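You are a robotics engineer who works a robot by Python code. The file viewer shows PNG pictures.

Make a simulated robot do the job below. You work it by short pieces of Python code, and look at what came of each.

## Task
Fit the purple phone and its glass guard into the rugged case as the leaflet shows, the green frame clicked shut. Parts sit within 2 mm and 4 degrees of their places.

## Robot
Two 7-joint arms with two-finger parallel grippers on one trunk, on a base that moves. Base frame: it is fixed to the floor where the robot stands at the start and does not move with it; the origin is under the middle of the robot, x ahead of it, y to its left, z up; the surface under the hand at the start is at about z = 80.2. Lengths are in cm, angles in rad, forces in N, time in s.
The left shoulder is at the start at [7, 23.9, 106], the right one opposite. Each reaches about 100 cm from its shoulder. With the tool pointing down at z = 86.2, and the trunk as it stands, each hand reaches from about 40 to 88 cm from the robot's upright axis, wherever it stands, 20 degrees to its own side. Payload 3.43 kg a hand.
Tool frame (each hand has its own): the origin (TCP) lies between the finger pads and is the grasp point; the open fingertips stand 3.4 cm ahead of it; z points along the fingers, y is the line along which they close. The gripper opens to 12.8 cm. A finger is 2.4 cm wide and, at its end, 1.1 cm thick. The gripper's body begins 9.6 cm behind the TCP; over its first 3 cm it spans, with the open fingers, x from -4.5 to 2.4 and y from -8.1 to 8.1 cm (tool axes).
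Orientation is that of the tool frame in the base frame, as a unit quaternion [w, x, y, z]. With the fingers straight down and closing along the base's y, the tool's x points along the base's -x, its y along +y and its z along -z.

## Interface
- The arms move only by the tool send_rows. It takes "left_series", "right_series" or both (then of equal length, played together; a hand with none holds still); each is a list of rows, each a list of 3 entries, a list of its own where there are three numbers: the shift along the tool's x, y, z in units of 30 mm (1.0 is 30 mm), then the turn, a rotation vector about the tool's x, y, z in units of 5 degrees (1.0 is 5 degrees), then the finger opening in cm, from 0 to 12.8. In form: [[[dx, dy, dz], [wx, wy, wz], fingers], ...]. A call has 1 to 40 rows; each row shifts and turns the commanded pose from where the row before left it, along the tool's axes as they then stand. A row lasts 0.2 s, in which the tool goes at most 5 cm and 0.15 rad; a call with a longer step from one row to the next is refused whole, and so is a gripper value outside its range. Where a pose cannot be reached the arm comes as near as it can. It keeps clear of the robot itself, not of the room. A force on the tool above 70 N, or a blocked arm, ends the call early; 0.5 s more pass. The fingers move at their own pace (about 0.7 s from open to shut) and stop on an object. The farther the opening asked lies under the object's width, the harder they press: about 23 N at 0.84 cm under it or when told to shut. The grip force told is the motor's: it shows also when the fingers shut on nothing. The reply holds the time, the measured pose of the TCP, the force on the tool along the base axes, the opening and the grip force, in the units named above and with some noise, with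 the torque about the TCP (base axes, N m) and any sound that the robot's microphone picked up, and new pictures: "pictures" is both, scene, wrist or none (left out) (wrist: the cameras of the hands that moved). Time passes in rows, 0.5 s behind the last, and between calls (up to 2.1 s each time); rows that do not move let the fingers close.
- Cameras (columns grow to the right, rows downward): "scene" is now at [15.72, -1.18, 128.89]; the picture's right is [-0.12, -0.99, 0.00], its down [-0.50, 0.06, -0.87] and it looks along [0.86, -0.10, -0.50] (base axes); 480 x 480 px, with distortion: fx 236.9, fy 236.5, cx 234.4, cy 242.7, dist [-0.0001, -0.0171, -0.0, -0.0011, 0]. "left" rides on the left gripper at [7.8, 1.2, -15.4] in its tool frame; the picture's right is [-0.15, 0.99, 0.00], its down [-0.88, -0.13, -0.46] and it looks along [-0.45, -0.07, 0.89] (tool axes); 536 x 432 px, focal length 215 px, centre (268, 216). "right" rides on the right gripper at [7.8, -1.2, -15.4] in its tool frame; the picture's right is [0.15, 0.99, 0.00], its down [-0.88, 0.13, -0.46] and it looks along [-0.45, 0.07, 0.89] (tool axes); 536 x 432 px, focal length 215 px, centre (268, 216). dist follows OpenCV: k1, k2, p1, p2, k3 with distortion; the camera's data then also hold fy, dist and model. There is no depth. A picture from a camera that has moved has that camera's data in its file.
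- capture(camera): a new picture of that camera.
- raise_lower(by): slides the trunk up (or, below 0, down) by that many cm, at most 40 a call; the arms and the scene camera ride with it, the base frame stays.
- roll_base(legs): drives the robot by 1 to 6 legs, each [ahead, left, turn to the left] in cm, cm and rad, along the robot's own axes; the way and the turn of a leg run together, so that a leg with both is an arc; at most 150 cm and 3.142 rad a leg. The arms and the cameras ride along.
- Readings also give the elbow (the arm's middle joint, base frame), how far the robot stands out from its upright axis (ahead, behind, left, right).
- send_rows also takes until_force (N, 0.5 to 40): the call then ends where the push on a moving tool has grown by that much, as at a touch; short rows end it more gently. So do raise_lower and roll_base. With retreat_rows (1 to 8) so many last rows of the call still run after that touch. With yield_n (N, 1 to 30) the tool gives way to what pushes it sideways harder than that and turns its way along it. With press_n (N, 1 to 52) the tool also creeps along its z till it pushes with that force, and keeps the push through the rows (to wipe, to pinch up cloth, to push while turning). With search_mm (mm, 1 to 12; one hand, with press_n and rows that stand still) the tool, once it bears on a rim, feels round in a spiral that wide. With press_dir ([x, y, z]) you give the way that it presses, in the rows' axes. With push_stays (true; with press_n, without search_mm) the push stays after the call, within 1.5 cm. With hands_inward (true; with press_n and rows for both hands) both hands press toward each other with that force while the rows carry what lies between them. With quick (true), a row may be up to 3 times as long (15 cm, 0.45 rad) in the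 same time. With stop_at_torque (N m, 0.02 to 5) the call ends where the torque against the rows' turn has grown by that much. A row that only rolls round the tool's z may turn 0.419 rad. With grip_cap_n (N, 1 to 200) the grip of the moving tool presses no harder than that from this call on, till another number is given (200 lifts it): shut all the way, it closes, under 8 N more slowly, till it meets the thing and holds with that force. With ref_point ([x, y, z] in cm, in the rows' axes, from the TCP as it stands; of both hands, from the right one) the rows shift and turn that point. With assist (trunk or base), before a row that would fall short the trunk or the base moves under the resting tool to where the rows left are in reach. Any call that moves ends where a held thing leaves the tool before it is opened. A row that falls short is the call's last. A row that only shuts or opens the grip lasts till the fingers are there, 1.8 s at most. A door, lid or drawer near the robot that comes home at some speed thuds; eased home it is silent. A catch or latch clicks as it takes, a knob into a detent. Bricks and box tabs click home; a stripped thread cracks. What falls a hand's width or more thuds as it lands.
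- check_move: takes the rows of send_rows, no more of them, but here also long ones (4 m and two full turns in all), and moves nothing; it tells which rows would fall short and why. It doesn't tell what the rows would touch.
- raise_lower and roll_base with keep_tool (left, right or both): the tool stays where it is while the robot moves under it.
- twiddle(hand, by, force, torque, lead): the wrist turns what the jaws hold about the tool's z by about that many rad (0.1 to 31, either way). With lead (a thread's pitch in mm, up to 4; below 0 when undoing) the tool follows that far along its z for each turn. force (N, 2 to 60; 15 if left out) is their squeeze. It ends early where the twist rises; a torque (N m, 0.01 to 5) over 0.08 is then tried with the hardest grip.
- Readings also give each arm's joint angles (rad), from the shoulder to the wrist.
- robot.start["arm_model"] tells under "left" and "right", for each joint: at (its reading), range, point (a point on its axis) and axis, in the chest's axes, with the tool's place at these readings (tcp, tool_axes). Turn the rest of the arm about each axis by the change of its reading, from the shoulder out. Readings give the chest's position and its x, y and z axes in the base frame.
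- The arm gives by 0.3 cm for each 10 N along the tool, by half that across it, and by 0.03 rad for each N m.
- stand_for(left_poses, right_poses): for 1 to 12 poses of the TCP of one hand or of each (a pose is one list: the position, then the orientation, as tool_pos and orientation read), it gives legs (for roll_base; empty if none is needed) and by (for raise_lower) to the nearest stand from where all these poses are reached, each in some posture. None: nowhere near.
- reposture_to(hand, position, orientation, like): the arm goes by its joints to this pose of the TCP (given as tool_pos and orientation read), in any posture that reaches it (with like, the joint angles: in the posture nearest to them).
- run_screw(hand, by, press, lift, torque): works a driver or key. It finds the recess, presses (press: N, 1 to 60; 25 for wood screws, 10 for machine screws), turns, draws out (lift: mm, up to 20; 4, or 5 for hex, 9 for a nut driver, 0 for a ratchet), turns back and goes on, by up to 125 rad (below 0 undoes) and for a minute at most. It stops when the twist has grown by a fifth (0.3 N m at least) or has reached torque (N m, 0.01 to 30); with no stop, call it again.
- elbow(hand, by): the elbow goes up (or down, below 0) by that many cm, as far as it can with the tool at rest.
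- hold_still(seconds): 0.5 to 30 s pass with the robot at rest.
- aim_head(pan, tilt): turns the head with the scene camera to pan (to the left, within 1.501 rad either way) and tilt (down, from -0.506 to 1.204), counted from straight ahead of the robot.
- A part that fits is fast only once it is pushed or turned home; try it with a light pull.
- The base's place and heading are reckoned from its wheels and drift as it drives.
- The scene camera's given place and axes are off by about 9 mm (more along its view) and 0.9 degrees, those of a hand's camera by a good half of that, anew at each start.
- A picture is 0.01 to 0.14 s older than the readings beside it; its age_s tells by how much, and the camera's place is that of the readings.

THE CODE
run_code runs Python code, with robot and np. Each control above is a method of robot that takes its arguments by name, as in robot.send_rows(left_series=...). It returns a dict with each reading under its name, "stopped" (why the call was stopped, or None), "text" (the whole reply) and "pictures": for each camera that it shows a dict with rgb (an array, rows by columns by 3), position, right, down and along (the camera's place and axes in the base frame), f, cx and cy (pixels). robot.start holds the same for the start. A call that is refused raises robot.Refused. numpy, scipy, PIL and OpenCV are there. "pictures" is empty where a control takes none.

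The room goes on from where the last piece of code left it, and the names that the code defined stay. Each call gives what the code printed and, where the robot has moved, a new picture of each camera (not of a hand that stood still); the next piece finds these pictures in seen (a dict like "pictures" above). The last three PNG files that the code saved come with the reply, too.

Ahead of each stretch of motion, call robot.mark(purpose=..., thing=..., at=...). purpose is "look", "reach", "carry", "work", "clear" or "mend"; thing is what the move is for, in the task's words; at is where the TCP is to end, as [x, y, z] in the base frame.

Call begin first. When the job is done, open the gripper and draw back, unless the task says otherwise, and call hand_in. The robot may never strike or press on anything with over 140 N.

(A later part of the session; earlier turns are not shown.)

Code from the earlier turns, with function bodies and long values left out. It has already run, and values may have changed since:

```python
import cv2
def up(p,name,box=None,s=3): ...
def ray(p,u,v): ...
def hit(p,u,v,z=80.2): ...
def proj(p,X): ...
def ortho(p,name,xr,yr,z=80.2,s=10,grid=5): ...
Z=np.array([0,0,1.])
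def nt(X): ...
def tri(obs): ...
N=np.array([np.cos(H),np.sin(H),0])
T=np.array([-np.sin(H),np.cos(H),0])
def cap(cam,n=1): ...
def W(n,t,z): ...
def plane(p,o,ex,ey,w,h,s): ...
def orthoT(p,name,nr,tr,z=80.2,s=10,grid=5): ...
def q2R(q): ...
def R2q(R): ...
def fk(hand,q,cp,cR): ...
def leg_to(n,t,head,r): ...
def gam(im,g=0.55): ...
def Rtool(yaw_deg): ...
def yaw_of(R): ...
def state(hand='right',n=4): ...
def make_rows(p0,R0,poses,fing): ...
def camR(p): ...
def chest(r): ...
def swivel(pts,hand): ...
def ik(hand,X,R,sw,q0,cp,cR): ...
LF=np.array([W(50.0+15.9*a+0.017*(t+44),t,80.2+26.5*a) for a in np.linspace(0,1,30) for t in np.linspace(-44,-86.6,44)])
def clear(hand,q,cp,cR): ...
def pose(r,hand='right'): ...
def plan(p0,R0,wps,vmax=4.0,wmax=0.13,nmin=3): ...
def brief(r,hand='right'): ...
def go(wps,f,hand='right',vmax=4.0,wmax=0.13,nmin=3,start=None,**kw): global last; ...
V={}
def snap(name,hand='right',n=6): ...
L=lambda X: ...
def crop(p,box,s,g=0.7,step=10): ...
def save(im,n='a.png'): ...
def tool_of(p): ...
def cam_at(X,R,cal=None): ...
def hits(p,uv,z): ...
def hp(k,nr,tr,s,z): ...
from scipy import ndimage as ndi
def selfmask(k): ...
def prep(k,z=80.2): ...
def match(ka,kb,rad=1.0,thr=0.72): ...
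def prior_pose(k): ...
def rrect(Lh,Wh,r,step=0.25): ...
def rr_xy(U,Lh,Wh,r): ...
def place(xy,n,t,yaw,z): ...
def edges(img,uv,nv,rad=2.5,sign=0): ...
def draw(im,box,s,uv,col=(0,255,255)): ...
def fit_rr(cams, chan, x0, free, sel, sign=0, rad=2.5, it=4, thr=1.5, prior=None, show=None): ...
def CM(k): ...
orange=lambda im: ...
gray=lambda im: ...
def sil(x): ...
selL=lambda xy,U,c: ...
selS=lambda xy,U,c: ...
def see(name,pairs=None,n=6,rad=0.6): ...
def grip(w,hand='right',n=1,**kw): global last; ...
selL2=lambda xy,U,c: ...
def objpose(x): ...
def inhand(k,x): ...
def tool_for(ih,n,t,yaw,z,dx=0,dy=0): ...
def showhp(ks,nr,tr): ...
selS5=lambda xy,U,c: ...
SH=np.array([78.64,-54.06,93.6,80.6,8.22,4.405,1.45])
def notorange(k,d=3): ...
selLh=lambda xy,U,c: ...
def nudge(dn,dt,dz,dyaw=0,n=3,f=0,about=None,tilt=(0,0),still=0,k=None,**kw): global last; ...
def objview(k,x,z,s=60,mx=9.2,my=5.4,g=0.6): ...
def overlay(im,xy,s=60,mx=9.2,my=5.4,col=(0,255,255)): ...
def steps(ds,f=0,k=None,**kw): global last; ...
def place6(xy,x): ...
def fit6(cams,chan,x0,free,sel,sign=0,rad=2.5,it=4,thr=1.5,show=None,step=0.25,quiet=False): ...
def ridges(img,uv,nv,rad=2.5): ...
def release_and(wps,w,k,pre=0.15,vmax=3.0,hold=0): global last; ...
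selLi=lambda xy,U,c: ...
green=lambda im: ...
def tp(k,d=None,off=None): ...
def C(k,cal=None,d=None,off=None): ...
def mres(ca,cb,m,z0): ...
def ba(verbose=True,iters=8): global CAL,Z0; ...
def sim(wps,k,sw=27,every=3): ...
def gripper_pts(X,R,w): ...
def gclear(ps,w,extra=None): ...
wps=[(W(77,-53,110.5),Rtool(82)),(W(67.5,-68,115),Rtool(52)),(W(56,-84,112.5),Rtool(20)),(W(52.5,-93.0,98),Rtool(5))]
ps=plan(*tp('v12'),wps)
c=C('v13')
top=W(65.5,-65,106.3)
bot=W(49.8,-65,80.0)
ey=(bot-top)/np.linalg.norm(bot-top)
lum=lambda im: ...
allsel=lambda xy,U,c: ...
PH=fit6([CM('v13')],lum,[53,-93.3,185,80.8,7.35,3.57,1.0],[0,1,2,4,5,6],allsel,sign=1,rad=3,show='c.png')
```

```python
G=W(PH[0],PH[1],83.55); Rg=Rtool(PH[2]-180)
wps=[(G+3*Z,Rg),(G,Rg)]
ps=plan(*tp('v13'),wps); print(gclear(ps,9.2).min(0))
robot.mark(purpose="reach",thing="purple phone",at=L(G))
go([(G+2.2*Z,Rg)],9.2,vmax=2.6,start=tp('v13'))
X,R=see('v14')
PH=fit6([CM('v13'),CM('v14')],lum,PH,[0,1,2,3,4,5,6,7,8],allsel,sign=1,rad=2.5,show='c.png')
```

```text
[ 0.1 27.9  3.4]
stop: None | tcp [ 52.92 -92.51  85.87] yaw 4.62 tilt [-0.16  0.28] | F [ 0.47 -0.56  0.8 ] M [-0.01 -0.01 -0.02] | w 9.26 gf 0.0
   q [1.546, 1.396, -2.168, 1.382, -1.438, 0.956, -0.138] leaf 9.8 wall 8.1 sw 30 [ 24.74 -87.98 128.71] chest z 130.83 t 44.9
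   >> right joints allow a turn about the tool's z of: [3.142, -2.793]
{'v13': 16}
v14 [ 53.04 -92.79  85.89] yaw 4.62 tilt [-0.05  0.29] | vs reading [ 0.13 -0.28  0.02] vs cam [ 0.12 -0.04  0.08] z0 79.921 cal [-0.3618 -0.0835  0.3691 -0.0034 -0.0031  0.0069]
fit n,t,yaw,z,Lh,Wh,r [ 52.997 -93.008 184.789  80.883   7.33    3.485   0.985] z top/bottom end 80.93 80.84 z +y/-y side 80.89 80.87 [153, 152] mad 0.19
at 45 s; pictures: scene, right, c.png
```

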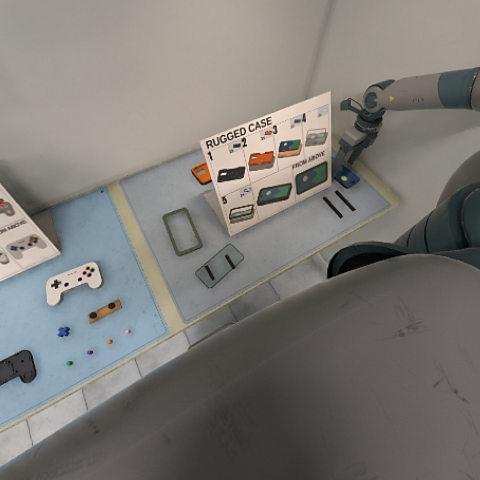

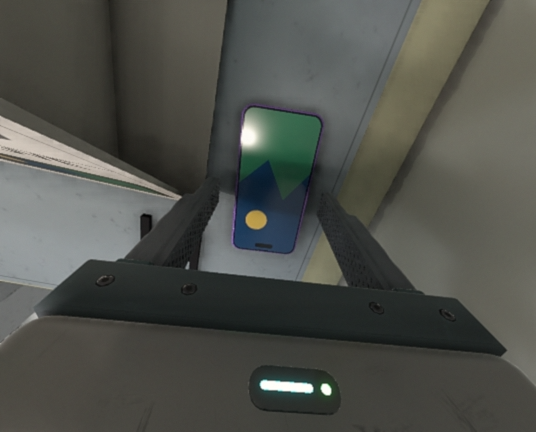

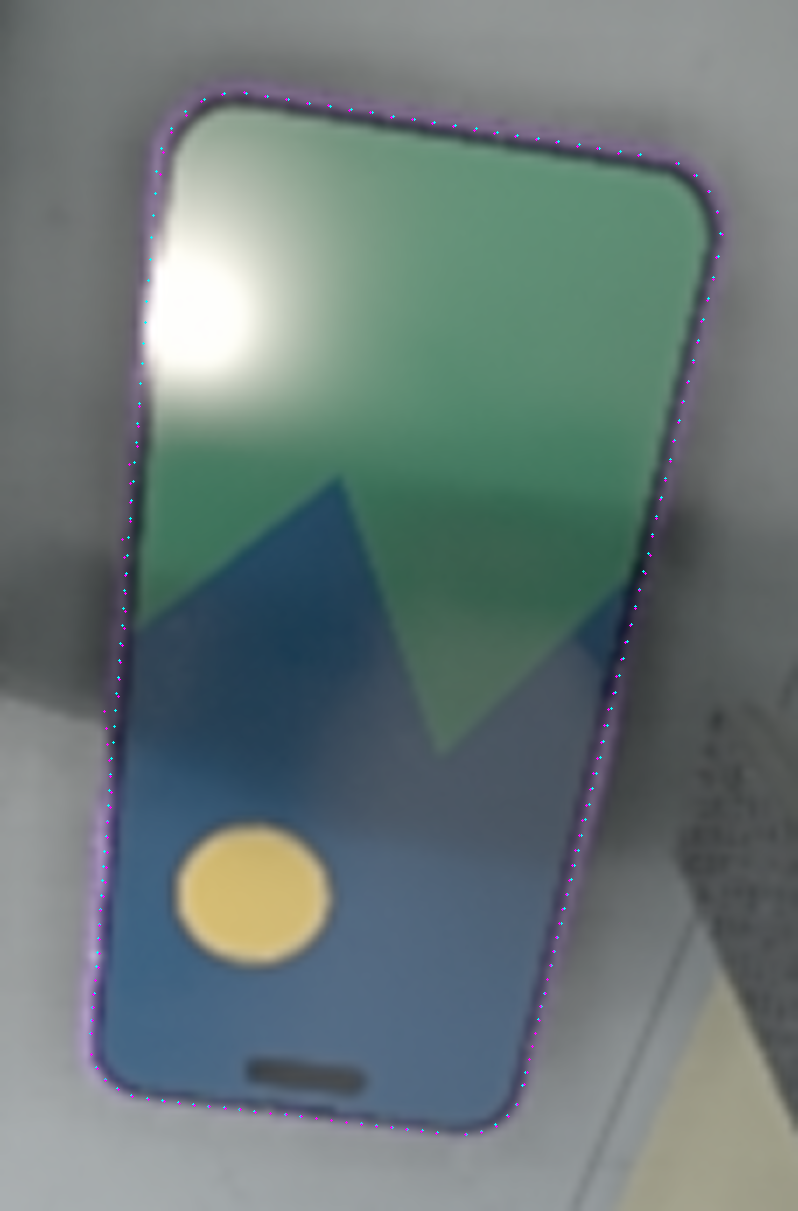

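```python
g=gripper_pts(G,Rg,8.2); d=np.linalg.norm(g[:,None]-LF[None],axis=2).min(1)
for i in np.argsort(d)[:6]: print(nt(g[i]),d[i].round(2))
a=orthoT(C('v13'),None,(44,64),(-96,-82),z=80.1,s=45,grid=1); b=orthoT(C('v14'),None,(44,64),(-96,-82),z=80.1,s=45,grid=1)
save(gam(np.hstack([a,b]),0.7))
c0=cam_at(np.zeros(3),np.eye(3)); box=(60,160,230,280); im=crop(V['v13'],box,7,0.6)
for th in(0,1.1,1.5,1.9): draw(im,box,7,proj(c0,[[1.2,-4.63-th,z] for z in np.arange(3.4,-9,-0.5)]))
save(im,'b.png')
```

```text
[ 53.72 -87.23  87.55] 0.64
[ 51.33 -87.43  83.55] 0.9
[ 55.14 -87.42  93.15] 1.84
[ 54.92 -84.73  93.15] 1.86
[ 51.33 -87.43  80.15] 1.97
[ 62.96 -88.47 101.55] 2.03
at 45 s; pictures: a.png, b.png
```

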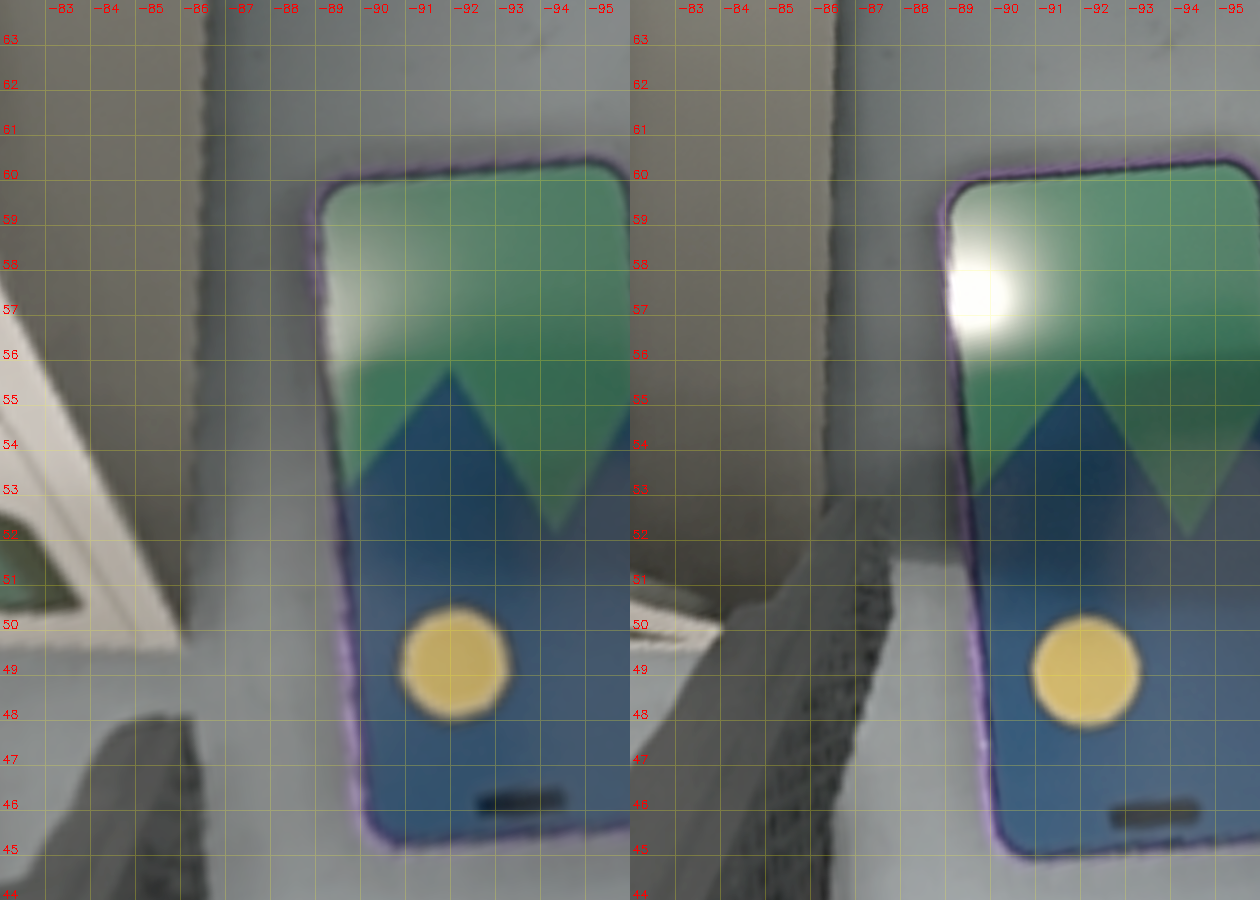

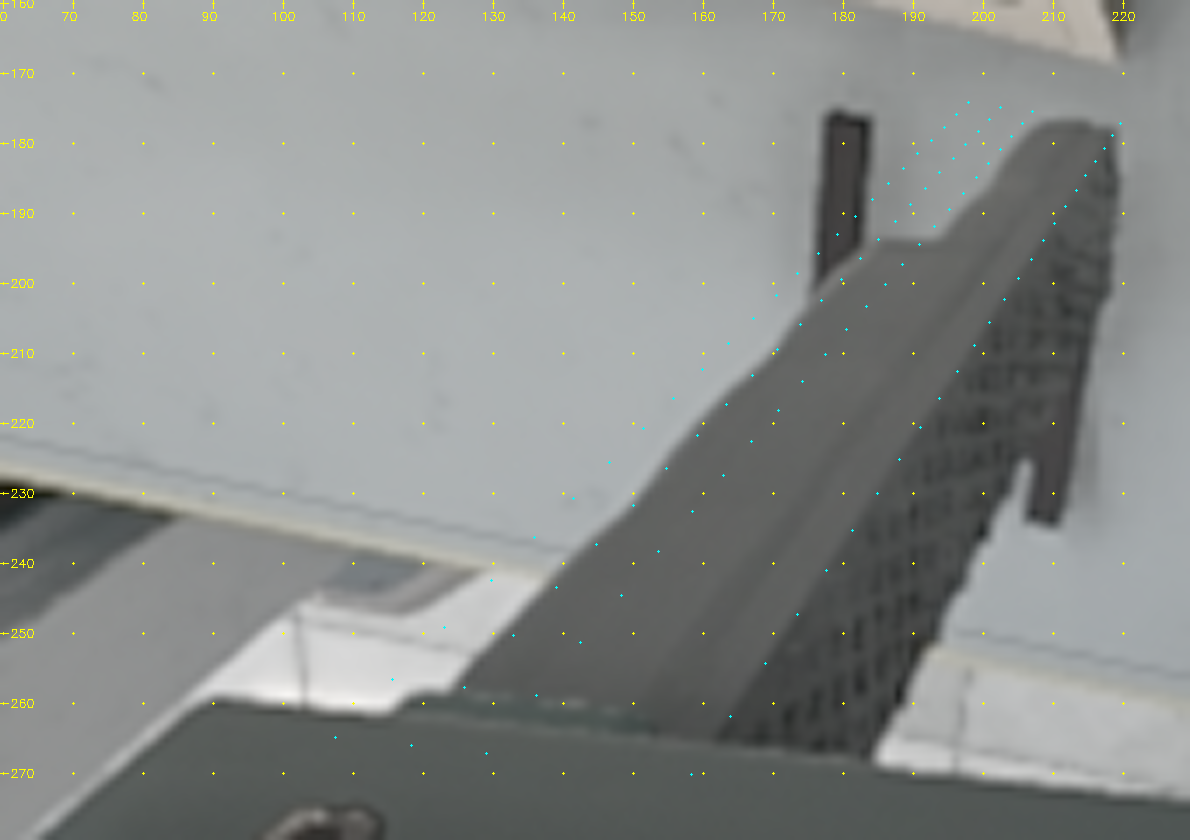

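```python
G=W(PH[0],PH[1],83.58); Rg=Rtool(PH[2]-180)
go([(G+1.5*Z,Rg),(G,Rg)],8.4,vmax=0.6,start=tp('v14'),until_force=5)
X,R=see('v15'); print('target',nt(G))
```

```text
stop: None | tcp [ 52.81 -92.74  83.64] yaw 4.62 tilt [-0.03 -0.11] | F [0.56 0.47 1.7 ] M [ 0.07 -0.02 -0.01] | w 8.36 gf 0.0
   q [1.487, 1.365, -2.175, 1.347, -1.419, 0.895, -0.145] leaf 8.8 wall 8.1 sw 34 [ 25.87 -87.65 128.  ] chest z 130.83 t 46.5
   >> right joints allow a turn about the tool's z of: [3.142, -2.793]
{'v13': 11, 'v14': 11}
v15 [ 52.92 -92.96  83.58] yaw 4.63 tilt [ 0.   -0.14] | vs reading [ 0.11 -0.22 -0.06] vs cam [ 0.18 -0.09  0.06] z0 79.919 cal [-0.3609 -0.0807  0.3684 -0.0034 -0.0033  0.007 ]
target [ 53.   -93.01  83.58]
at 47 s; pictures: scene, right
```

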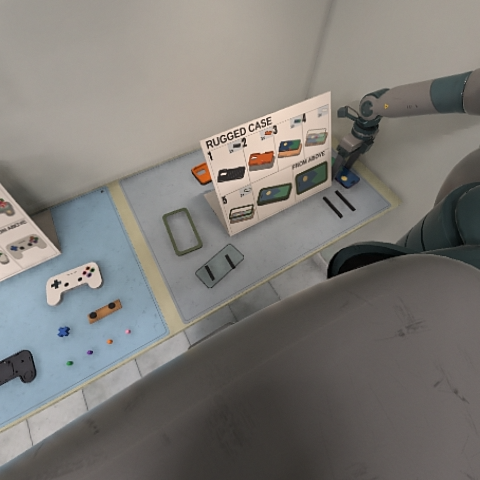

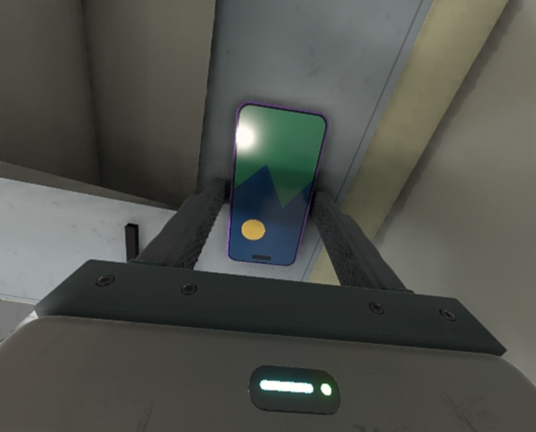

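```python
grip(0,grip_cap_n=20)
X,R=see('v16')
selP=lambda xy,U,c: np.abs(xy[:,0])>1.8
PH=fit6([CM('v13'),CM('v14'),CM('v15')],lum,PH,[0,1,2,3,4,5,6,7,8],selP,sign=1,rad=2)
P16=fit6([CM('v16')],lum,PH,[0,1,2,3,7,8],selP,sign=1,rad=2)
purp=lambda im: (im[...,0]+im[...,2])/2-im[...,1]
P16o=fit6([CM('v16')],purp,P16+np.array([0,0,0,0,.12,.12,.1,0,0]),[0,1,2,4,5,6],selP,sign=-1,rad=2,thr=0.7,show='a.png')
```

```text
stop: None | tcp [ 52.84 -92.79  83.62] yaw 4.48 tilt [0. 0.] | F [1.17 0.66 0.  ] M [0.12 0.02 0.  ] | w 7.16 gf 18.0
   q [1.484, 1.363, -2.173, 1.34, -1.408, 0.895, -0.157] leaf 8.8 wall 8.0 sw 34 [ 25.92 -87.59 127.98] chest z 130.83 t 47.7
   >> left_mean force: [-0.02, -0.2, -0.24]
   >> right_mean force: [-0.37, 0.37, 1.24]
   >> right joints allow a turn about the tool's z of: [3.142, -2.793]
{'v13': 11, 'v14': 10, 'v15': 18}
v16 [ 52.92 -93.02  83.55] yaw 4.60 tilt [ 0.01 -0.02] | vs reading [ 0.09 -0.22 -0.07] vs cam [ 0.1  -0.12 -0.01] z0 79.923 cal [-0.3634 -0.0833  0.3681 -0.0033 -0.0031  0.0069]
fit n,t,yaw,z,Lh,Wh,r [ 52.986 -93.026 184.697  80.803   7.328   3.488   0.963] z top/bottom end 80.92 80.68 z +y/-y side 80.80 80.81 [122, 124, 125] mad 0.13
fit n,t,yaw,z,Lh,Wh,r [ 52.979 -93.035 184.6    80.799   7.328   3.488   0.963] z top/bottom end 80.94 80.66 z +y/-y side 80.79 80.81 [125] mad 0.07
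fit n,t,yaw,z,Lh,Wh,r [ 52.982 -93.029 184.553  80.799   7.48    3.663   1.167] z top/bottom end 80.94 80.66 z +y/-y side 80.79 80.81 [132] mad 0.09
at 48 s; pictures: scene, right, a.png
```

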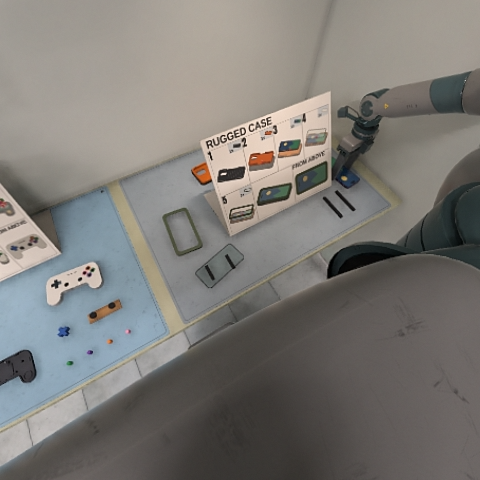

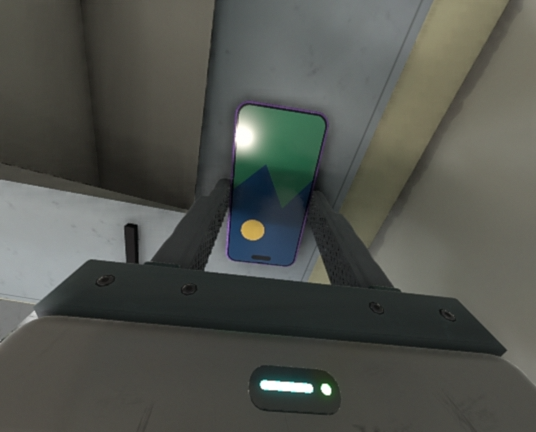

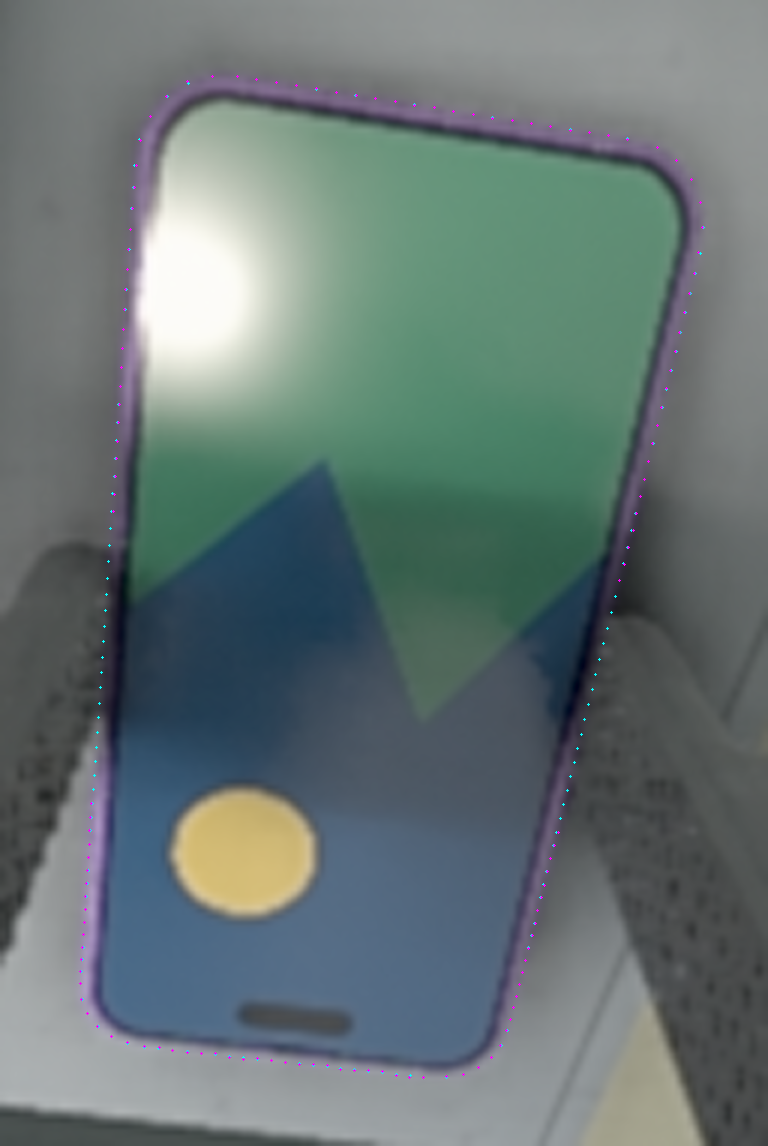

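```python
IH=inhand('v16',P16); print(IH[0])
CASE=np.array([78.58,-54.08,93.5])
tg=tool_for(IH,*CASE,83.1); print(nt(tg[0]),yaw_of(tg[1]))
X,R=tp('v16')
wps=[(X+W(-0.2,-0.2,6),R),(W(53,-93,103),Rtool(2)),(W(58,-85,114.5),Rtool(-25)),(W(70,-68,115.5),Rtool(-65)),(W(78,-56.5,110),Rtool(-85)),(tg[0]+12*Z,tg[1]),tg]
ext=np.array([[x,y,3.8] for x in np.linspace(-7.5,7.5,11) for y in(-3.6,0,3.6)])
ps=plan(X,R,wps,vmax=3.8); print(len(ps)); print(gclear(ps,7.2,ext).T)
print(robot.check_move(right_series=make_rows(X,R,ps,[0]*len(ps)))['text'])
sim(wps,'v16',sw=15)
```

```text
[0.05544357 0.02149973 2.74895947]
[ 78.6  -54.02  85.85] -86.499395766035
27
[[ 1.3  1.4  1.4  2.3  2.7  2.6  2.9  2.5  2.6  4.   4.3  4.6  4.8  5.   5.   4.8  4.6  5.8  6.8  7.5  7.7  5.1  4.7  4.6  5.   6.   6.3]
 [28.  28.2 28.2 28.2 28.1 28.  27.4 25.9 24.1 22.4 20.8 19.  17.2 15.5 13.7 11.3  8.8  6.6  5.2  4.6  4.4  4.4  4.5  4.5  4.5  4.5  4.5]
 [ 3.5  3.4  3.4  3.4  3.5  3.7  4.4  6.2  8.8 11.5 14.4 17.9 20.7 23.4 26.1 29.  32.5 35.6 37.8 38.9 39.9 40.5 40.6 40.6 40.6 40.6 40.6]]
every row is in reach
26 rows
0 [ 52.88 -93.06  84.37] 5 0.0 [ 0.64  1.36 -1.06  1.32 -1.64  1.13 -0.15] leaf 8.7 wall 7.8
3 [ 52.79 -93.19  95.15] 4 0.0 [ 1.47  1.49 -1.8   1.46 -1.54  1.25 -0.1 ] leaf 14.3 wall 7.6
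6 [ 53.68 -91.87 107.1 ] -6 1.42 [ 2.44  1.45 -2.57  1.5  -1.47  1.46  0.09] leaf 22.3 wall 8.0
9 [ 58.73 -83.92 114.65] -28 0.55 [ 2.49  1.27 -2.57  1.59 -1.34  1.48  0.67] leaf 27.9 wall 9.8
12 [ 65.59 -74.22 115.38] -51 0.0 [ 2.21  1.1  -2.28  1.59 -1.3   1.45  1.26] leaf 28.1 wall 13.1
15 [ 72.89 -63.87 114.77] -71 0.0 [ 1.98  0.89 -2.04  1.48 -1.3   1.46  1.76] leaf 28.1 wall 18.9
18 [ 78.28 -55.98 108.72] -85 0.0 [ 1.78  0.71 -1.92  1.34 -1.36  1.41  2.07] leaf 23.4 wall 24.8
21 [ 78.6  -54.02  96.09] -86 0.0 [ 1.56  0.66 -1.88  1.29 -1.49  1.27  2.13] leaf 12.6 wall 26.5
24 [ 78.6  -54.02  86.54] -86 0.0 [ 1.39  0.61 -1.85  1.17 -1.56  1.17  2.09] leaf 4.8 wall 28.3
25 [ 78.6  -54.02  85.85] -86 0.0 [ 1.38  0.6  -1.84  1.16 -1.57  1.16  2.08] leaf 4.2 wall 28.5
at 48 s; pictures: scene
```

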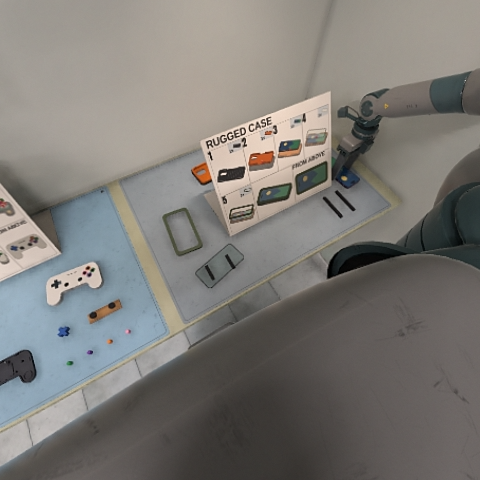

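```python
robot.mark(purpose="carry",thing="purple phone",at=L(tool_for(IH,*CASE,81.3)[0]))
wps=[(X+W(-0.2,-0.2,6),R),(W(53,-93.2,103),Rtool(2)),(W(58,-85,114.5),Rtool(-25)),(W(70,-68,115.5),Rtool(-65)),(W(78,-56.5,110),Rtool(-85)),(tg[0]+12*Z,tg[1]),(tg[0]+3.5*Z,tg[1])]
go(wps,0,vmax=3.4,start=(X,R))
X,R=see('v17'); print('target',nt(tg[0]))
```

```text
stop: None | tcp [ 78.24 -53.75  89.37] yaw -86.17 tilt [ 0.17 -0.3 ] | F [-0.03  0.14 -1.9 ] M [-0.04  0.01 -0.02] | w 7.16 gf 18.4
   q [1.461, 0.646, -1.878, 1.269, -1.552, 1.183, 2.136] leaf 7.3 wall 27.0 sw 16 [ 50.69 -69.47 125.9 ] chest z 130.82 t 54.4
   >> right joints allow a turn about the tool's z of: [0.873, -5.061]
{'v0': 9, 'v1': 15, 'v2': 4, 'v11': 9, 'v12': 8}
v17 [ 78.4  -53.98  89.33] yaw -86.12 tilt [ 0.15 -0.27] | vs reading [ 0.16 -0.23 -0.04] vs cam [ 0.11 -0.31  0.08] z0 79.930 cal [-0.3621 -0.0915  0.3573 -0.0031 -0.0028  0.0064]
target [ 78.6  -54.02  85.85]
at 54 s; pictures: scene, right
```

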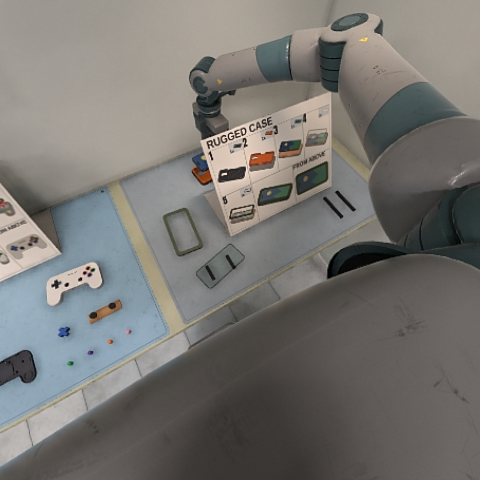

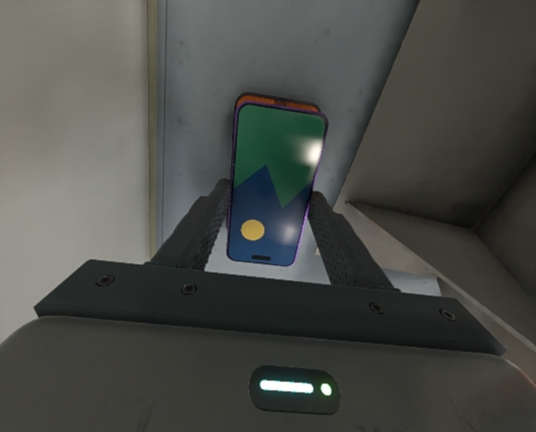

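```python
c=C('v0')
for z in(105.5,106,106.5,107,107.5):
    a=hits(c,[38.5,70.0],z); b=hits(c,[344,126.7],z); print(z,nt(a),nt(b),np.linalg.norm(a-b).round(2))
a=hits(c,[135.5,3],80.1); b=hits(c,[329.5,43.5],80.1); print(nt(a),nt(b),np.linalg.norm(a-b))
def from_hand(k,ih,xref):
    X,R=tp(k); o=X+R@ih[0]; Rb=R@ih[1]; x=np.array(xref,float).copy()
    x[0],x[1],x[3]=o@N,o@T,o[2]; x[2]=yaw_of(Rb); return x
P17=fit6([CM('v17')],lum,from_hand('v17',IH,P16),[0,1,2,3,7,8],selP,sign=1,rad=1.5); print(inhand('v17',P17)[0])
tg=tool_for(IH,*CASE,82.55)
last=robot.elbow(hand='right',by=5); brief(last)
go([tg],0,vmax=1.3,start=tp('v17'))
X,R=see('v18'); print('target',nt(tg[0]),yaw_of(tg[1]))
P18=from_hand('v18',IH,P16); print(P18[:4])
LO=np.array([78.58,-54.1,93.5,81.24,7.91,4.085,1.2]); UL=rrect(*LO[4:])
save(overlay(objview('v18',LO,81.24,70),rr_xy(UL,*LO[4:]),70))
```

```text
105.5 [ 64.68 -87.27 105.5 ] [ 65.99 -44.   105.5 ] 43.29
106 [ 64.68 -86.82 106.  ] [ 65.98 -44.17 106.  ] 42.68
106.5 [ 64.68 -86.38 106.5 ] [ 65.96 -44.34 106.5 ] 42.06
107 [ 64.68 -85.93 107.  ] [ 65.94 -44.51 107.  ] 41.44
107.5 [ 64.68 -85.48 107.5 ] [ 65.92 -44.68 107.5 ] 40.82
[ 49.55 -85.82  80.1 ] [ 50.63 -43.73  80.1 ] 42.10523768250869
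fit n,t,yaw,z,Lh,Wh,r [ 78.393 -54.065  93.436  86.754   7.328   3.488   0.963] z top/bottom end 86.71 86.80 z +y/-y side 86.71 86.80 [130] mad 0.14
[0.07062859 0.02143184 2.57933979]
stop: None | tcp [ 78.22 -53.83  89.37] yaw -86.17 tilt [ 0.17 -0.3 ] | F [-0.14 -0.75 -1.4 ] M [ 0.04  0.04 -0.01] | w 7.16 gf 18.7
   q [1.607, 0.583, -2.19, 1.265, -1.342, 1.009, 2.108] leaf 8.5 wall 29.0 sw 31 [ 52.28 -67.52 130.53] chest z 131.06 t 55.7
stop: None | tcp [ 78.54 -53.69  85.23] yaw -86.42 tilt [ 0.06 -0.1 ] | F [ 0.36 -0.   -1.9 ] M [ 0.04 -0.   -0.03] | w 7.16 gf 18.8
   q [1.531, 0.553, -2.185, 1.194, -1.349, 0.969, 2.093] leaf 5.7 wall 30.1 sw 32 [ 52.77 -66.38 127.68] chest z 131.05 t 57.4
   >> right joints allow a turn about the tool's z of: [1.047, -5.061]
{'v1': 7, 'v11': 4, 'v17': 7}
v18 [ 78.57 -53.96  85.23] yaw -86.58 tilt [-0.04 -0.1 ] | vs reading [ 0.03 -0.27 -0.  ] vs cam [ 0.19 -0.32  0.  ] z0 79.932 cal [-0.3598 -0.0959  0.3508 -0.003  -0.0026  0.0063]
target [ 78.6  -54.02  85.3 ] -86.499395766035
[ 78.54690773 -54.02479532  93.41544447  82.47680483]
at 57 s; pictures: scene, right, a.png
```

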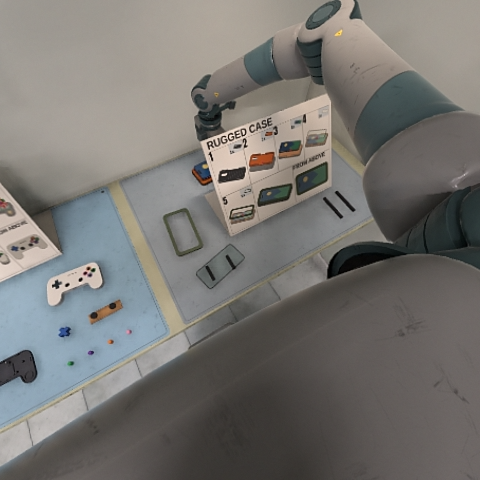

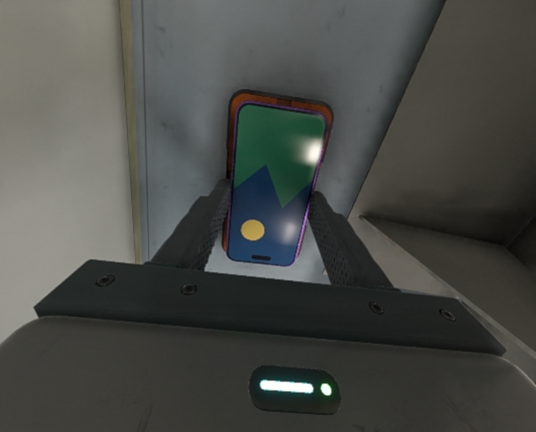

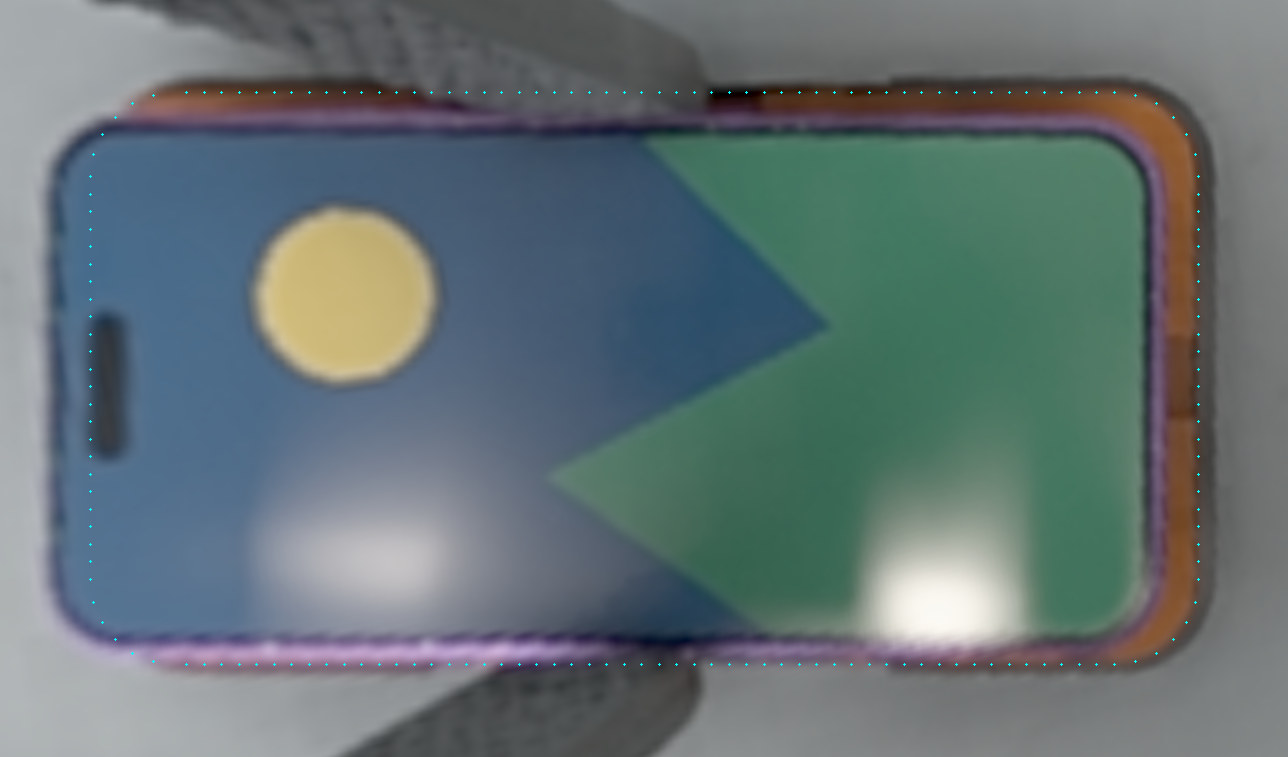

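```python
def sun(k):
    im=V[k]['f32']; y=im[...,0]-im[...,2]; yl=(im[...,1]-im[...,2]>25)&(y>30)&(im[...,1]>0.72*im[...,0])
    lab,n=ndi.label(yl); c=C(k)
    i=1+np.argmax(ndi.sum(yl,lab,range(1,n+1))); cy,cx=ndi.center_of_mass(lab==i); rad=np.sqrt((lab==i).sum()/np.pi)
    a=np.linspace(0,2*np.pi,40,endpoint=False); nv=np.stack([np.cos(a),np.sin(a)],1)
    e,g=edges(im[...,0],np.array([cx,cy])+rad*nv,nv,3,-1); return cv2.fitEllipse(e.astype(np.float32)),e
for k in('v16','v17','v18'): print(k,np.round(sun(k)[0][0],2),np.round(sun(k)[0][1],2))
selSo=lambda xy,U,c: sil(SH)(xy,U,c)&(np.abs(xy[:,0])>3.9)&(np.abs((place(xy,*SH[:4])-c['position'])@T)<12.5)
S0=fit6([CM('v1')],gray,[78.6,-54.06,93.6,80.9,8.17,4.35,1.45],[0,1,2,5,6],selSo,sign=1,rad=2)
for z in(80.7,80.9):
  for k in('v10','v11','v12','v18'):
    print(k,end=' '); s_=fit6([CM(k)],lambda im:im[...,2],[78.6,-54.06,93.6,z,8.17,4.35,1.45],[0,1,2,5],selSo,sign=1,rad=1.5)
def profile(k,x,z,axis,at,rng,wd=0.8):
    c=C(k); s=np.arange(*rng,0.01); o=np.linspace(-wd,wd,15)+at
    xy=np.stack(np.meshgrid(s,o),-1) if axis==0 else np.stack(np.meshgrid(s,o)[::-1],-1)
    uv=proj(c,place(xy.reshape(-1,2),x[0],x[1],x[2],z)).reshape(15,-1,2)
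    return s,np.stack([ndi.map_coordinates(c['f32'][...,i],[uv[...,1],uv[...,0]],order=3).mean(0) for i in range(3)],1)
def plot(items,name='a.png',w=620,h=260):
    ims=[]
    for title,(s,v) in items:
        im=np.full((h,w,3),255,np.uint8); mx=v.max()*1.1
        for g in np.arange(np.ceil(s[0]*10)/10,s[-1],0.1):
            u=int((g-s[0])/(s[-1]-s[0])*(w-1)); cv2.line(im,(u,0),(u,h),(220,220,220),1); cv2.putText(im,'%.1f'%g,(u-13,h-3),0,0.33,(0,0,0),1)
        for i,col in enumerate([(255,0,0),(0,160,0),(0,0,255)]):
            cv2.polylines(im,[np.stack([(s-s[0])/(s[-1]-s[0])*(w-1),h-15-v[:,i]/mx*(h-15)],1).astype(np.int32)],False,col,1)
        cv2.putText(im,title,(5,14),0,0.5,(0,0,0),1); ims.append(im)
    if len(ims)%2: ims.append(np.full((h,w,3),255,np.uint8))
    save(np.vstack([np.hstack(ims[i:i+2]) for i in range(0,len(ims),2)]),name)
plot([('v18 bottom end',profile('v18',LO,81.24,0,-2,(-8.6,-7.0),0.6)),('v11 top end',profile('v11',LO,81.24,0,1.5,(7.0,8.6))),('v10 top end',profile('v10',LO,81.24,0,1.5,(7.0,8.6))),('v16 phone bottom',profile('v16',P16,80.7,0,0,(-8.4,-6.8))),('v18 side -y',profile('v18',LO,81.24,1,-5.3,(-4.8,-3.2))),('v18 side +y',profile('v18',LO,81.24,1,-6.2,(3.2,4.8),0.3)),('v10 side -y',profile('v10',LO,81.24,1,5.3,(-4.8,-3.2))),('v10 side +y',profile('v10',LO,81.24,1,5.3,(3.2,4.8)))])
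```

```text
v16 [443.91  28.16] [55.01 58.68]
v17 [252.24 229.54] [20.67 23.42]
v18 [252.25 229.55] [20.67 23.42]
fit n,t,yaw,z,Lh,Wh,r [ 78.629 -54.051  93.526  80.9     8.17    4.375   1.492] z top/bottom end 80.90 80.90 z +y/-y side 80.90 80.90 [64] mad 0.10
v10 fit n,t,yaw,z,Lh,Wh,r [ 78.577 -54.036  93.509  80.7     8.17    4.411   1.45 ] z top/bottom end 80.70 80.70 z +y/-y side 80.70 80.70 [72] mad 0.10
v11 fit n,t,yaw,z,Lh,Wh,r [ 78.598 -54.079  93.541  80.7     8.17    4.39    1.45 ] z top/bottom end 80.70 80.70 z +y/-y side 80.70 80.70 [78] mad 0.08
v12 fit n,t,yaw,z,Lh,Wh,r [ 78.628 -54.148  93.623  80.7     8.17    4.389   1.45 ] z top/bottom end 80.70 80.70 z +y/-y side 80.70 80.70 [26] mad 0.05
v18 fit n,t,yaw,z,Lh,Wh,r [ 78.58  -54.12   93.616  80.7     8.17    4.382   1.45 ] z top/bottom end 80.70 80.70 z +y/-y side 80.70 80.70 [65] mad 0.08
v10 fit n,t,yaw,z,Lh,Wh,r [ 78.565 -54.063  93.502  80.9     8.17    4.363   1.45 ] z top/bottom end 80.90 80.90 z +y/-y side 80.90 80.90 [73] mad 0.09
v11 fit n,t,yaw,z,Lh,Wh,r [ 78.589 -54.096  93.539  80.9     8.17    4.359   1.45 ] z top/bottom end 80.90 80.90 z +y/-y side 80.90 80.90 [78] mad 0.07
v12 fit n,t,yaw,z,Lh,Wh,r [ 78.61  -54.101  93.611  80.9     8.17    4.357   1.45 ] z top/bottom end 80.90 80.90 z +y/-y side 80.90 80.90 [26] mad 0.05
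v18 fit n,t,yaw,z,Lh,Wh,r [ 78.592 -54.111  93.612  80.9     8.17    4.338   1.45 ] z top/bottom end 80.90 80.90 z +y/-y side 80.90 80.90 [65] mad 0.10
at 57 s; pictures: a.png
```

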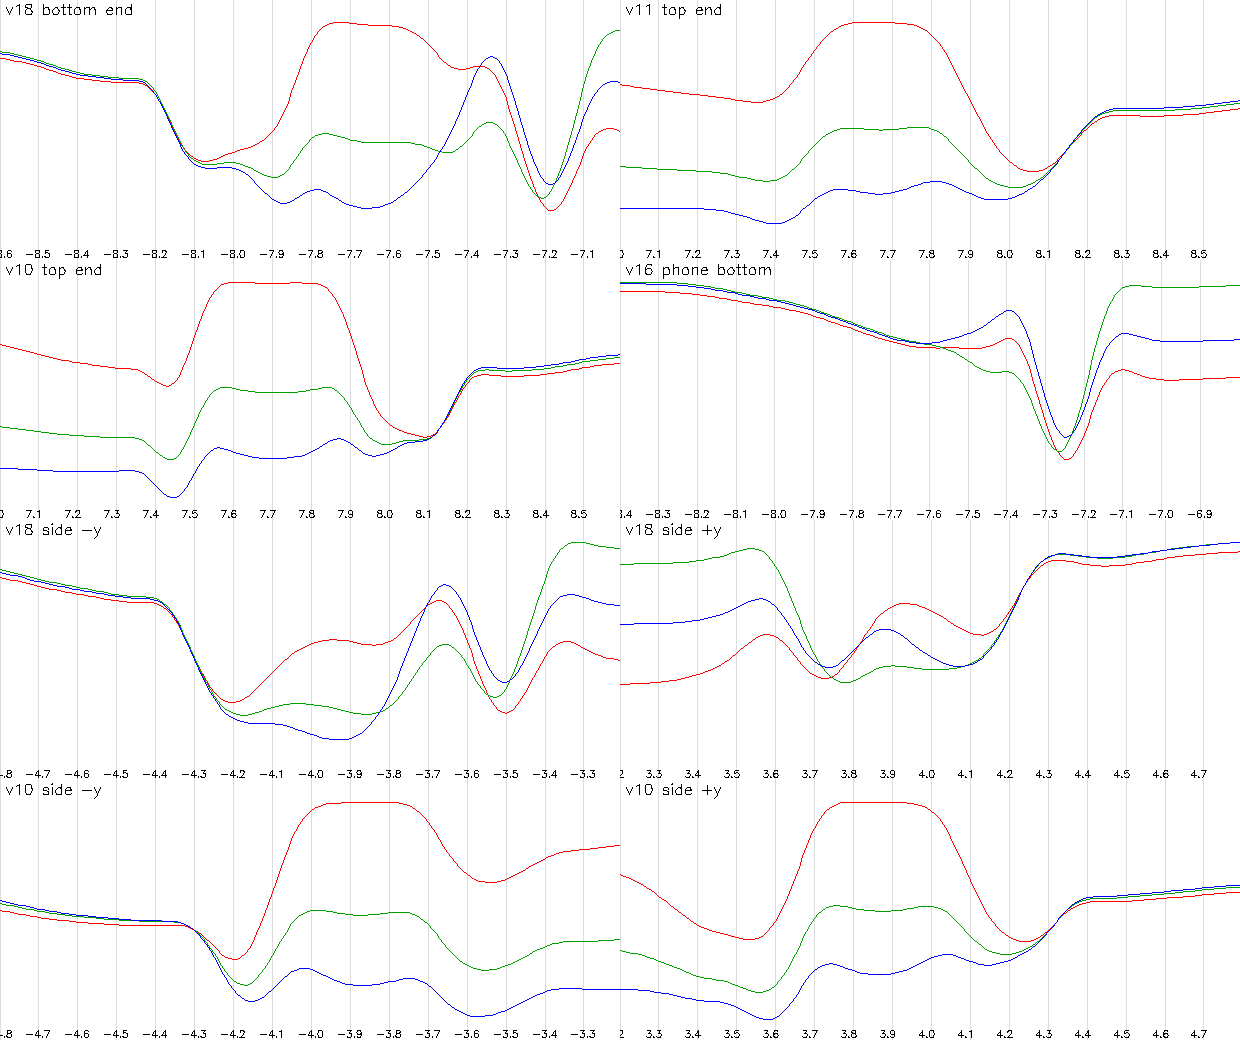

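```python
steps([(0.035,0.0,-0.12,0.12)]+[(0,0,-0.16)]*7+[(0,0,-0.1)]*3,k='v18',until_force=4.5)
X,R=see('v19')
print(from_hand('v19',IH,P16)[:4],np.round(sun('v19')[0][0],2))
blue=lambda im:im[...,2]
s_=fit6([CM('v19')],blue,[78.6,-54.06,93.6,80.8,8.17,4.35,1.45],[0,1,2,5],selSo,sign=1,rad=1.5)
save(overlay(objview('v19',LO,81.24,70),rr_xy(UL,*LO[4:]),70))
```

```text
stop: None | tcp [ 78.71 -53.71  83.99] yaw -86.52 tilt [ 0.06 -0.1 ] | F [ 0.19 -0.97  0.8 ] M [0.03 0.05 0.  ] | w 7.16 gf 18.5
   q [1.503, 0.541, -2.18, 1.159, -1.347, 0.958, 2.077] leaf 4.8 wall 30.6 sw 32 [ 52.85 -65.91 126.65] chest z 131.06 t 59.8
   >> right joints allow a turn about the tool's z of: [1.047, -5.061]
{'v0': 4, 'v1': 8, 'v12': 6, 'v17': 8, 'v18': 10}
v19 [ 78.71 -53.98  83.93] yaw -86.61 tilt [ 0.05 -0.14] | vs reading [-0.01 -0.27 -0.06] vs cam [ 0.09 -0.25  0.12] z0 79.929 cal [-0.3587 -0.0914  0.3481 -0.003  -0.0028  0.0063]
[ 78.69161695 -54.04788523  93.38633946  81.18125626] [252.25 229.55]
fit n,t,yaw,z,Lh,Wh,r [ 78.629 -54.107  93.329  80.8     8.17    4.352   1.45 ] z top/bottom end 80.80 80.80 z +y/-y side 80.80 80.80 [65] mad 0.08
at 60 s; pictures: scene, right, a.png
```

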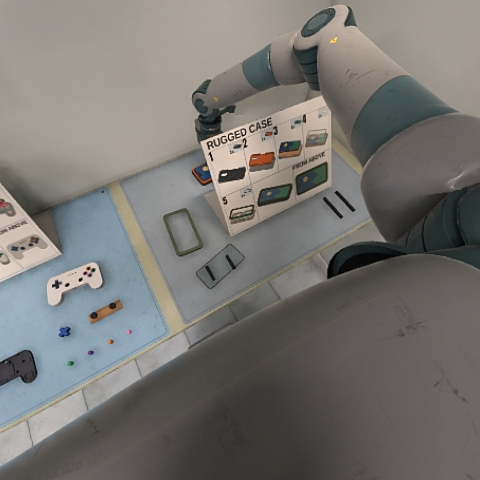

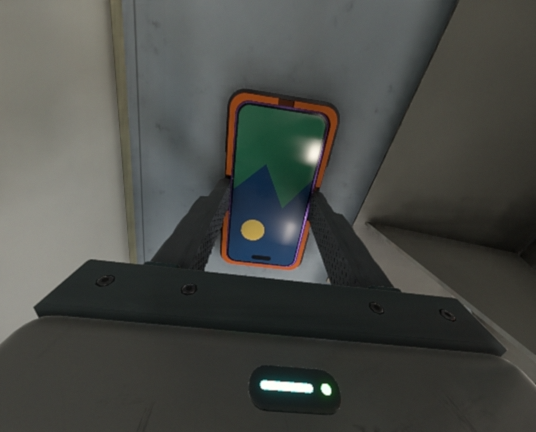

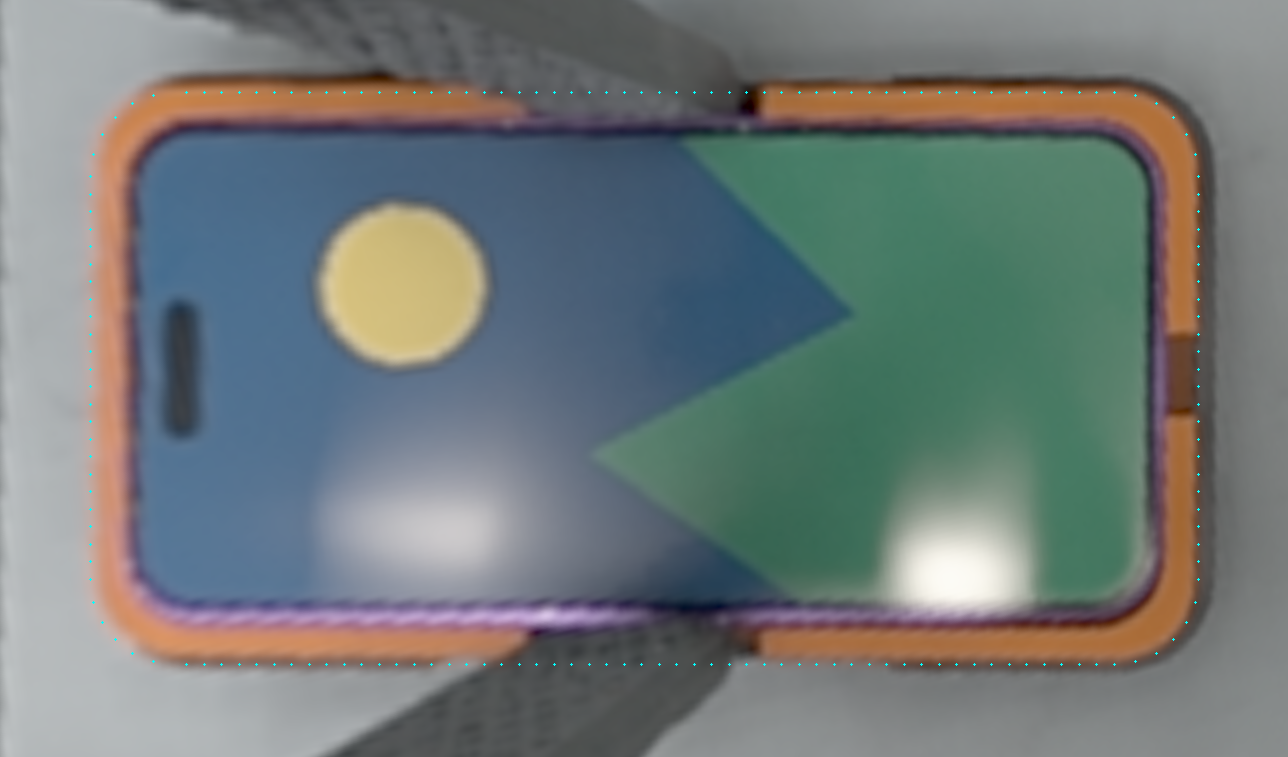

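```python
robot.mark(purpose="work",thing="press the purple phone into the liner",at=L(X-0.15*Z))
grip(0,n=7,press_n=12)
X,R=see('v20')
print(from_hand('v20',IH,P16)[:4],np.round(sun('v20')[0][0],2))
P19=fit6([CM('v19')],lum,from_hand('v19',IH,P16),[0,1,2,3,7,8],selP,sign=1,rad=1.5)
P20=fit6([CM('v20')],lum,from_hand('v20',IH,P16),[0,1,2,3,7,8],selP,sign=1,rad=1.5)
L20=fit6([CM('v20')],orange,LO,[0,1,2,3,7,8],selLh,sign=-1)
save(overlay(objview('v20',LO,81.24,70),rr_xy(UL,*LO[4:]),70))
```

```text
stop: None | tcp [ 78.71 -53.71  83.98] yaw -86.52 tilt [ 0.06 -0.1 ] | F [-2.64 -1.24 10.2 ] M [-0.02  0.03 -0.03] | w 7.16 gf 18.3
   q [1.499, 0.539, -2.176, 1.152, -1.344, 0.96, 2.072] leaf 4.8 wall 30.7 sw 32 [ 52.78 -65.76 126.56] chest z 131.05 t 61.4
   >> left_mean force: [-0.15, -0.21, -0.02]
   >> right_mean force: [-0.91, -1.07, 9.21]
   >> right joints allow a turn about the tool's z of: [1.047, -5.061]
{'v0': 5, 'v1': 8, 'v12': 6, 'v17': 7, 'v18': 10, 'v19': 23}
v20 [ 78.7  -53.98  83.93] yaw -86.58 tilt [ 0.09 -0.12] | vs reading [-0.02 -0.26 -0.05] vs cam [ 0.08 -0.23  0.13] z0 79.925 cal [-0.3598 -0.0886  0.3462 -0.0029 -0.0029  0.0063]
[ 78.68284643 -54.04085379  93.4216979   81.17928237] [252.25 229.55]
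fit n,t,yaw,z,Lh,Wh,r [ 78.774 -54.06   93.564  81.369   7.328   3.488   0.963] z top/bottom end 81.32 81.41 z +y/-y side 81.36 81.38 [113] mad 0.09
fit n,t,yaw,z,Lh,Wh,r [ 78.764 -54.057  93.589  81.376   7.328   3.488   0.963] z top/bottom end 81.33 81.42 z +y/-y side 81.37 81.39 [112] mad 0.09
fit n,t,yaw,z,Lh,Wh,r [ 78.679 -54.061  93.283  81.216   7.91    4.085   1.2  ] z top/bottom end 81.21 81.22 z +y/-y side 81.32 81.11 [97] mad 0.10
at 61 s; pictures: scene, a.png
```

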